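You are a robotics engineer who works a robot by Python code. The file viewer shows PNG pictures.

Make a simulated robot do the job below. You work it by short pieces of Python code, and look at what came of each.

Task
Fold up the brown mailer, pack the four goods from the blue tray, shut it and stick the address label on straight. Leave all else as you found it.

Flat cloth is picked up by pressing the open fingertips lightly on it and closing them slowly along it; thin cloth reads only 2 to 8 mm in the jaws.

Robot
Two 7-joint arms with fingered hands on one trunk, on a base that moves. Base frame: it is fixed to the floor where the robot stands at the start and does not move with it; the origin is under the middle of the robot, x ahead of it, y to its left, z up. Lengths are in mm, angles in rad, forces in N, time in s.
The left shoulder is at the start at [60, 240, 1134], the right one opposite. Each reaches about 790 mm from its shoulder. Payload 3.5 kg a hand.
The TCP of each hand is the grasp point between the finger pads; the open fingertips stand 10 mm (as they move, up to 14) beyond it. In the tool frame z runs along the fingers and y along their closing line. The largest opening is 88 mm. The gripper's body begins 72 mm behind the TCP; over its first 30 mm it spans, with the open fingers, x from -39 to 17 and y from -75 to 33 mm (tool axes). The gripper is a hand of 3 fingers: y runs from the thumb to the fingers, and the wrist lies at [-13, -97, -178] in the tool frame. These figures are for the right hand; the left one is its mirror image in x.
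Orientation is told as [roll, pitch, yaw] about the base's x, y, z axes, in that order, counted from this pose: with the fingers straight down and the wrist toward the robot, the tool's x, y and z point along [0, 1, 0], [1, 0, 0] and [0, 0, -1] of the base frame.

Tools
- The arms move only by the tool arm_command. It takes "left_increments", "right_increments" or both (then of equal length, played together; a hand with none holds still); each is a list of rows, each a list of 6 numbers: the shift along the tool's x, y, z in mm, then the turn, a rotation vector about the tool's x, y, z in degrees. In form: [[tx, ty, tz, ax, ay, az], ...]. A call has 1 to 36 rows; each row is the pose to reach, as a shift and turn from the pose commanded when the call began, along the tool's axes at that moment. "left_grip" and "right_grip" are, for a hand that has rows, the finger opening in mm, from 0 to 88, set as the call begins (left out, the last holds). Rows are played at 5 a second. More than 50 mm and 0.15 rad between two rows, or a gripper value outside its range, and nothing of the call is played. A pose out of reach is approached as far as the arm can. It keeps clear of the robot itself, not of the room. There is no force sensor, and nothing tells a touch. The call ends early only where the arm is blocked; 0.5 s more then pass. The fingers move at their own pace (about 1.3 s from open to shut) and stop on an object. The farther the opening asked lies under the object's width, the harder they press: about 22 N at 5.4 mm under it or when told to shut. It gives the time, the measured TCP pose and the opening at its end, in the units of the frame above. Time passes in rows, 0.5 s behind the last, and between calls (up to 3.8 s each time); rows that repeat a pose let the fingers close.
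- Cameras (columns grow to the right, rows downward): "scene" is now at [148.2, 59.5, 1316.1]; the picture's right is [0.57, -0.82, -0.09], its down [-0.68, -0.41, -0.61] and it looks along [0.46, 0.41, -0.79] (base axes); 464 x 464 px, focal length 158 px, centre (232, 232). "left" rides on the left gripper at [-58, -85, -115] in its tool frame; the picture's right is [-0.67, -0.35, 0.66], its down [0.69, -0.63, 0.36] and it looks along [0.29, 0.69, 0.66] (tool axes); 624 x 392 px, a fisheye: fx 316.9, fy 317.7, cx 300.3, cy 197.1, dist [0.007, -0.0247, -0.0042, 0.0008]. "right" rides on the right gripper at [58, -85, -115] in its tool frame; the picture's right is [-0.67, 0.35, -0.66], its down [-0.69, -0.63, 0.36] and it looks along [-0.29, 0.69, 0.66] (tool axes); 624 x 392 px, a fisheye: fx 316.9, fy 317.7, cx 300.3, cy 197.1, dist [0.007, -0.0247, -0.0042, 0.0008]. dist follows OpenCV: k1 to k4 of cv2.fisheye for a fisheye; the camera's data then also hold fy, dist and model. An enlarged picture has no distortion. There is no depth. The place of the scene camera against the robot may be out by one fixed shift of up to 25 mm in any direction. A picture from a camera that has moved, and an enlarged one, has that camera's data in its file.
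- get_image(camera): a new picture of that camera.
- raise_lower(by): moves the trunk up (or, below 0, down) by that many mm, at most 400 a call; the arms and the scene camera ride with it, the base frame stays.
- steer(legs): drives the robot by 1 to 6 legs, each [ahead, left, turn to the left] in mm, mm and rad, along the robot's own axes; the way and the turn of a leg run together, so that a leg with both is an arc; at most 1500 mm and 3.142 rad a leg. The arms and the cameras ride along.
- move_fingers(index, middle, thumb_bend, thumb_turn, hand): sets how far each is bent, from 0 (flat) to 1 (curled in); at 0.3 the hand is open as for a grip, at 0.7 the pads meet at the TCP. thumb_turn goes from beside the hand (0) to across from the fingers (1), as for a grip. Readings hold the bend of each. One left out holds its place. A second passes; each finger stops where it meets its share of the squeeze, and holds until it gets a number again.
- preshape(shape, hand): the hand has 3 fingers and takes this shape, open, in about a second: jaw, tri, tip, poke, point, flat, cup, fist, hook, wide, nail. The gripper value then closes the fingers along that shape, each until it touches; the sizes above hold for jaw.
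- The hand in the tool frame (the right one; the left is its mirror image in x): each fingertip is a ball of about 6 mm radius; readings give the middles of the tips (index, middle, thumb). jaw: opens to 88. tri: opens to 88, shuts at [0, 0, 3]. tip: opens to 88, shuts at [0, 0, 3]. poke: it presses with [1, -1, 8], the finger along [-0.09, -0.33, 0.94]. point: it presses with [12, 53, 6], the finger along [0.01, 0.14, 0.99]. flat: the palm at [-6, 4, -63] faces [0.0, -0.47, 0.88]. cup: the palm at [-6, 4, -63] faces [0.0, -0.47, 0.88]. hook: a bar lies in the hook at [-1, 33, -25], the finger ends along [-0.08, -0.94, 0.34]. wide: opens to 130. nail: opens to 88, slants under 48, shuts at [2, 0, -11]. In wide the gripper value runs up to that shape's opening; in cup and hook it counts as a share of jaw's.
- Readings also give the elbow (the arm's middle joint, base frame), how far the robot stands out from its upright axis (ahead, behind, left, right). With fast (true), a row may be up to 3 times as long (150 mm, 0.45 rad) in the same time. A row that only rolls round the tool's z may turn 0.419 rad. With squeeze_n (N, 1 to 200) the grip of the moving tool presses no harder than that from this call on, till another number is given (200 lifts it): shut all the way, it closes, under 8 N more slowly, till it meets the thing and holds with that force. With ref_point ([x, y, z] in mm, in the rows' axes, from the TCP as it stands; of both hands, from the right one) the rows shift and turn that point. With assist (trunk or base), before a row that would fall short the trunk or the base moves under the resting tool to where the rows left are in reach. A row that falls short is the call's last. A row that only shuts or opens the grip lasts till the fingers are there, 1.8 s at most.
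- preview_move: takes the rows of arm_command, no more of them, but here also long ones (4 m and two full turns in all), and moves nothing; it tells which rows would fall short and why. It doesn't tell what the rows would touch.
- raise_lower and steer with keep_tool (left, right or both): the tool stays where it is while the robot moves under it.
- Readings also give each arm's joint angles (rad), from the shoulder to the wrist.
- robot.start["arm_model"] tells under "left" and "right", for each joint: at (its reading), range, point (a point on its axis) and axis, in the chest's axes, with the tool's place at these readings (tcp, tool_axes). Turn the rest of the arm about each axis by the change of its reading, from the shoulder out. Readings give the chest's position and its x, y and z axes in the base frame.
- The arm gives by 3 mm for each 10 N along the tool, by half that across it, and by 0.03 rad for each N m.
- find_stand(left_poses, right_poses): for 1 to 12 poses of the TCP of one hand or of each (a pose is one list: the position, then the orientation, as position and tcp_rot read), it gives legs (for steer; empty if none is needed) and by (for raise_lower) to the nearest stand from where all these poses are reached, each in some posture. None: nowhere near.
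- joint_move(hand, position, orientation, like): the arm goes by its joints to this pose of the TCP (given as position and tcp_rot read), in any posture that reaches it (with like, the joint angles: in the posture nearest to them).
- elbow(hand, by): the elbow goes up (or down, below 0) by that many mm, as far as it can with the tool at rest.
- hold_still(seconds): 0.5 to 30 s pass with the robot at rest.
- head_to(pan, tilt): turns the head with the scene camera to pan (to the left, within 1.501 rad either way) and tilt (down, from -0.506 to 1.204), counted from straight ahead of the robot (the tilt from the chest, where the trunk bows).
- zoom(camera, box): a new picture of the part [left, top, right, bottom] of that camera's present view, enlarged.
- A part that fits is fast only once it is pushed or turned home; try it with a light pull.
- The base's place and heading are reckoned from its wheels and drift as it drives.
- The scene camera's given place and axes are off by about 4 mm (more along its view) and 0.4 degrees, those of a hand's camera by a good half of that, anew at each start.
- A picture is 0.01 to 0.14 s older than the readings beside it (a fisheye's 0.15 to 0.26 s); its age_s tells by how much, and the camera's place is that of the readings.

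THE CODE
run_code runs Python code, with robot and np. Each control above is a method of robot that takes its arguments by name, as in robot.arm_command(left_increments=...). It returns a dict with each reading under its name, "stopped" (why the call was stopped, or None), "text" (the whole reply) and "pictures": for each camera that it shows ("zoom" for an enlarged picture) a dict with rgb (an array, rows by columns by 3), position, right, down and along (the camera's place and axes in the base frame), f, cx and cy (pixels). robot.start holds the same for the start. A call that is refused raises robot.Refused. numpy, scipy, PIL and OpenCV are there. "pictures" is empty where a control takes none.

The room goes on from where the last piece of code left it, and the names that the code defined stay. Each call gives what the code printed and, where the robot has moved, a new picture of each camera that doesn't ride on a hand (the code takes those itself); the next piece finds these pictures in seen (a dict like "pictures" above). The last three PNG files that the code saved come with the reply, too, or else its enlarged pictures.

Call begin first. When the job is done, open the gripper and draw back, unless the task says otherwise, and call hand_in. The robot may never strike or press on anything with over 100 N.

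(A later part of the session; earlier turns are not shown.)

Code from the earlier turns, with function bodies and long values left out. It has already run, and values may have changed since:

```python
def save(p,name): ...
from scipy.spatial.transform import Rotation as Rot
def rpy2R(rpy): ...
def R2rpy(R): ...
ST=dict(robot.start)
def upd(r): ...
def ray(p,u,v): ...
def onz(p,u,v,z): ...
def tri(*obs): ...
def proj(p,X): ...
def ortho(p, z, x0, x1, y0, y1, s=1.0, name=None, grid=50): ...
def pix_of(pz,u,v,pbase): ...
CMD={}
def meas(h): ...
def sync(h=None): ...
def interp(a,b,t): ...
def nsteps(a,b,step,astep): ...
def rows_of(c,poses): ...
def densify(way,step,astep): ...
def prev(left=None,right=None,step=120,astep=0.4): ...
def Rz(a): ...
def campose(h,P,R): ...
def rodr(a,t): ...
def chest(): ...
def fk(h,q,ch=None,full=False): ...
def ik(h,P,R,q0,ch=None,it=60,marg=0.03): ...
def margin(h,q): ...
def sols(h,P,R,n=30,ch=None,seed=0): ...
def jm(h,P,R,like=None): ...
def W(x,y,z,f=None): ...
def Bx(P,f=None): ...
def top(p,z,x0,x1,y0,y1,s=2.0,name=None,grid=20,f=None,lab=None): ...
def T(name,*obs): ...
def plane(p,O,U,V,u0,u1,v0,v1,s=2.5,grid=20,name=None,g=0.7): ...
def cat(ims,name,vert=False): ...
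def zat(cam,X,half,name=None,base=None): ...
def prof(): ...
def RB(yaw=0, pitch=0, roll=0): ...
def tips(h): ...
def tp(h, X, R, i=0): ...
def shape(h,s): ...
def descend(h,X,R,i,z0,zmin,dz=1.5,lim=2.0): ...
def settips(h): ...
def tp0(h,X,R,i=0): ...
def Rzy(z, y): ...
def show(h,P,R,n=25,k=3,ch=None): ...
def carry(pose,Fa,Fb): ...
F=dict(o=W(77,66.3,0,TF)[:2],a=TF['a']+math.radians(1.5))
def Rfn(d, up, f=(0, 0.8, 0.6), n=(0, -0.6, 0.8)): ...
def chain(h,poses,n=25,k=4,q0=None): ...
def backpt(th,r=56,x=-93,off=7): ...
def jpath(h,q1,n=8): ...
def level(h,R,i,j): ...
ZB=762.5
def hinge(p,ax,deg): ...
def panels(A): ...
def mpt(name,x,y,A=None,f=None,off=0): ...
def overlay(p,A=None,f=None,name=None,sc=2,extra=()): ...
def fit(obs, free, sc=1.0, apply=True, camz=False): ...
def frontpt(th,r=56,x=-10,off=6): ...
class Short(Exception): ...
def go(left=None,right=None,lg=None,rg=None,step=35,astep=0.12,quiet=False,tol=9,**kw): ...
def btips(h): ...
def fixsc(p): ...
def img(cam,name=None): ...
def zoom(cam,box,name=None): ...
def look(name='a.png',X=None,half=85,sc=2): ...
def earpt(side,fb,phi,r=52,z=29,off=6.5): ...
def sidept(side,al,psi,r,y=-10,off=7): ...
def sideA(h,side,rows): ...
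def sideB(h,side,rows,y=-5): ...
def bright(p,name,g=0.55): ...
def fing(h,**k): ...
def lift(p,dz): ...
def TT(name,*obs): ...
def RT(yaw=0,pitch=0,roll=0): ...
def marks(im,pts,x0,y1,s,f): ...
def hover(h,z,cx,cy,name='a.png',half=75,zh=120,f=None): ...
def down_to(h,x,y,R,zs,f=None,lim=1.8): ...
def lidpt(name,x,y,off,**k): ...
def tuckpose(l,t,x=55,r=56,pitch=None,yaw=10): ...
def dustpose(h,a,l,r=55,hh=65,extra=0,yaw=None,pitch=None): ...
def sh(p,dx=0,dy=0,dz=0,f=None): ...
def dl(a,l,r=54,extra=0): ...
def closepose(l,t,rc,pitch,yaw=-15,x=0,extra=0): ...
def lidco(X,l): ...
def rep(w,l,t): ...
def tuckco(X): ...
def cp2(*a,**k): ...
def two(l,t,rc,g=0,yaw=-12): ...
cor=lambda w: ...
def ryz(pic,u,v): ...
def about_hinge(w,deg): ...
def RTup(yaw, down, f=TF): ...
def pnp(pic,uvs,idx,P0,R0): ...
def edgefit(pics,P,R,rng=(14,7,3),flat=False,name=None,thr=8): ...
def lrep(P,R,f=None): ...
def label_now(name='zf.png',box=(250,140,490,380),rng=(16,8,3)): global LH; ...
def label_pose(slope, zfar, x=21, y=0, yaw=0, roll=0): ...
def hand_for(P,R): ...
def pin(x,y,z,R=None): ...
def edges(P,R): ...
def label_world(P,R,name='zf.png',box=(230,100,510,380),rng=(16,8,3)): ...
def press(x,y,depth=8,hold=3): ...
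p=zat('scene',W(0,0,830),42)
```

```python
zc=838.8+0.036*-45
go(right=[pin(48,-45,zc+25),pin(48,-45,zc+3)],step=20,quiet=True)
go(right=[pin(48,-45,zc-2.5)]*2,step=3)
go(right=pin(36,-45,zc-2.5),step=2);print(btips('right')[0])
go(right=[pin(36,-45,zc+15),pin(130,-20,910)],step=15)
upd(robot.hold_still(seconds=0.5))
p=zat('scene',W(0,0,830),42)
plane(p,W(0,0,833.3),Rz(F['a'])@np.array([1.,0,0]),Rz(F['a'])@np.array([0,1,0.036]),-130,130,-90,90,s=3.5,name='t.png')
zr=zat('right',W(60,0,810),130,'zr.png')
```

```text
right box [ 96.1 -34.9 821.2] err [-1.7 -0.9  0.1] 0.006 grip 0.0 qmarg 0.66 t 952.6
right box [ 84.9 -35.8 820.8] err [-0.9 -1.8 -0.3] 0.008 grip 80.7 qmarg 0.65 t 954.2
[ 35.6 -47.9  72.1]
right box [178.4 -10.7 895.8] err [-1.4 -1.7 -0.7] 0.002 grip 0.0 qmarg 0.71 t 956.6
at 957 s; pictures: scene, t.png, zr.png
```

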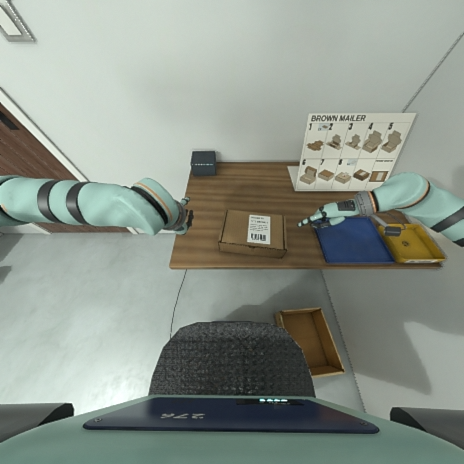

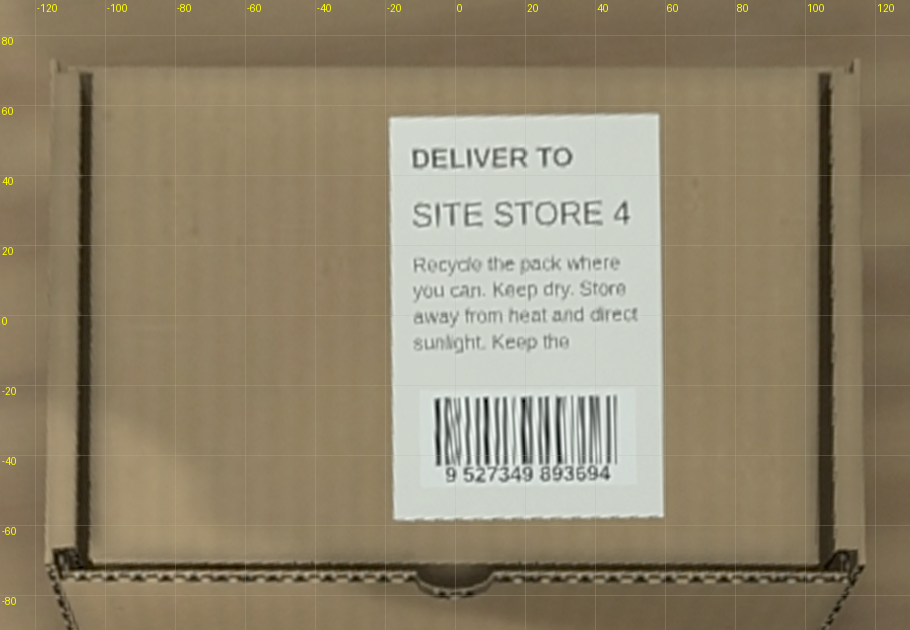

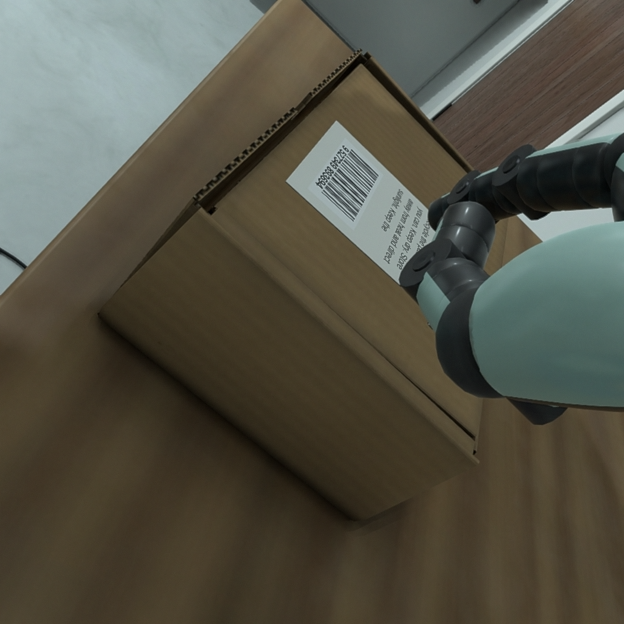

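```python
go(right=sh(CMD['right'],70,-60,110),left=sh(CMD['left'],-90,30,30),step=25)
shape('right','jaw');shape('left','jaw')
go(right=[CMD['right']]*5,left=[CMD['left']]*5,lg=88,rg=88,squeeze_n=200)
r=upd(robot.steer(legs=[[-120,0,0]]));print(r['stopped'])
upd(robot.hold_still(seconds=20));sync('left');sync('right')
ps=img('scene')
zA=zoom('scene',[170,95,410,260],'zA.png')
p=zat('scene',W(0,0,830),36,'zB.png')
plane(p,W(0,0,833.3),Rz(F['a'])@np.array([1.,0,0]),Rz(F['a'])@np.array([0,1,0.036]),-130,130,-90,90,s=3.5,name='t.png')
print(ST['left_grip_width'],ST['right_grip_width'],Bx(CMD['left'][0]),Bx(CMD['right'][0]))
```

```text
left box [-292.3  -14.1  975.3] err [ 0.3  0.3 -1.1] 0.007 grip 22.4 qmarg 0.25 t 959.3
right box [ 246.5  -68.6 1005.2] err [-3.3  0.4 -1.3] 0.002 grip 0.0 qmarg 0.57 t 959.3
left box [-292.1  -14.   975.1] err [ 0.6  0.4 -1.3] 0.006 grip 80.6 qmarg 0.25 t 964.8
right box [ 249.1  -69.4 1005.5] err [-0.7 -0.4 -1. ] 0.002 grip 81.9 qmarg 0.57 t 964.8
None
80.6 81.9 [-275.251 -132.999  974.4  ] [ 264.992 -189.606 1004.8  ]
at 987 s; pictures: scene, zA.png, zB.png, t.png
```

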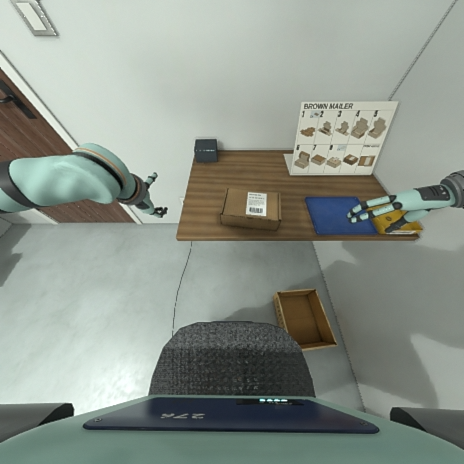

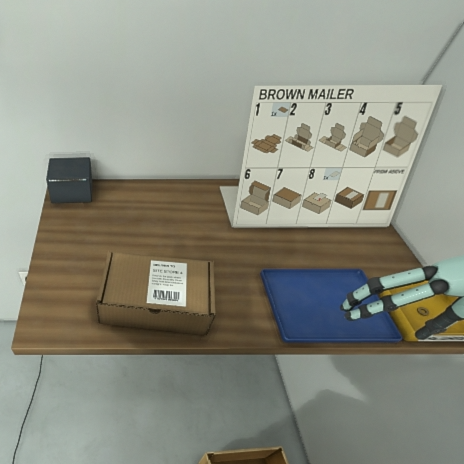

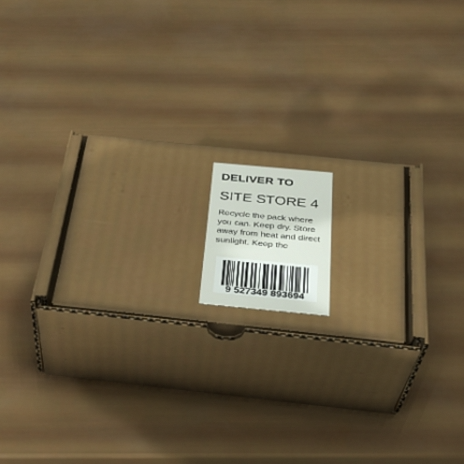

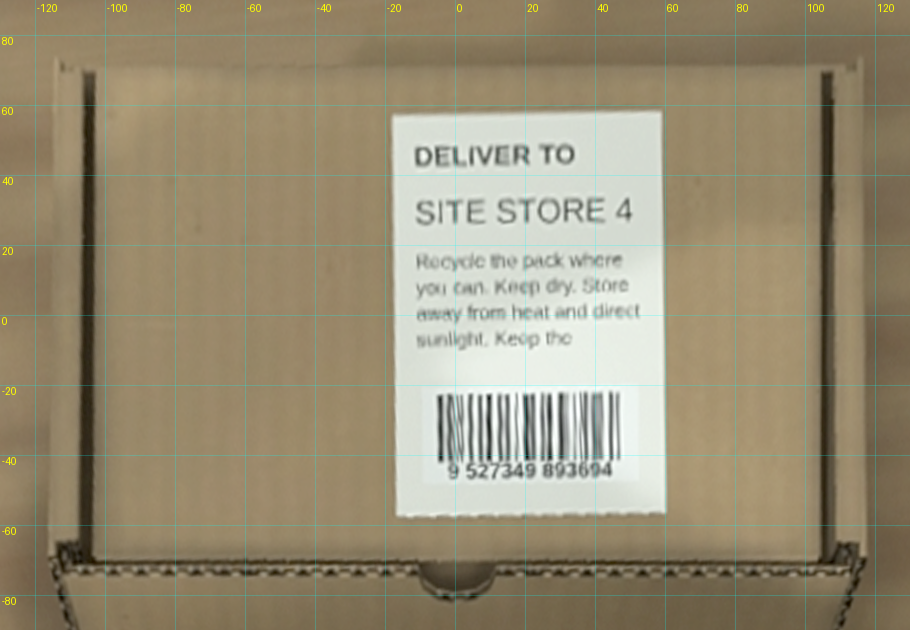

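Request:
hand_in()

```text
Handed in.
```

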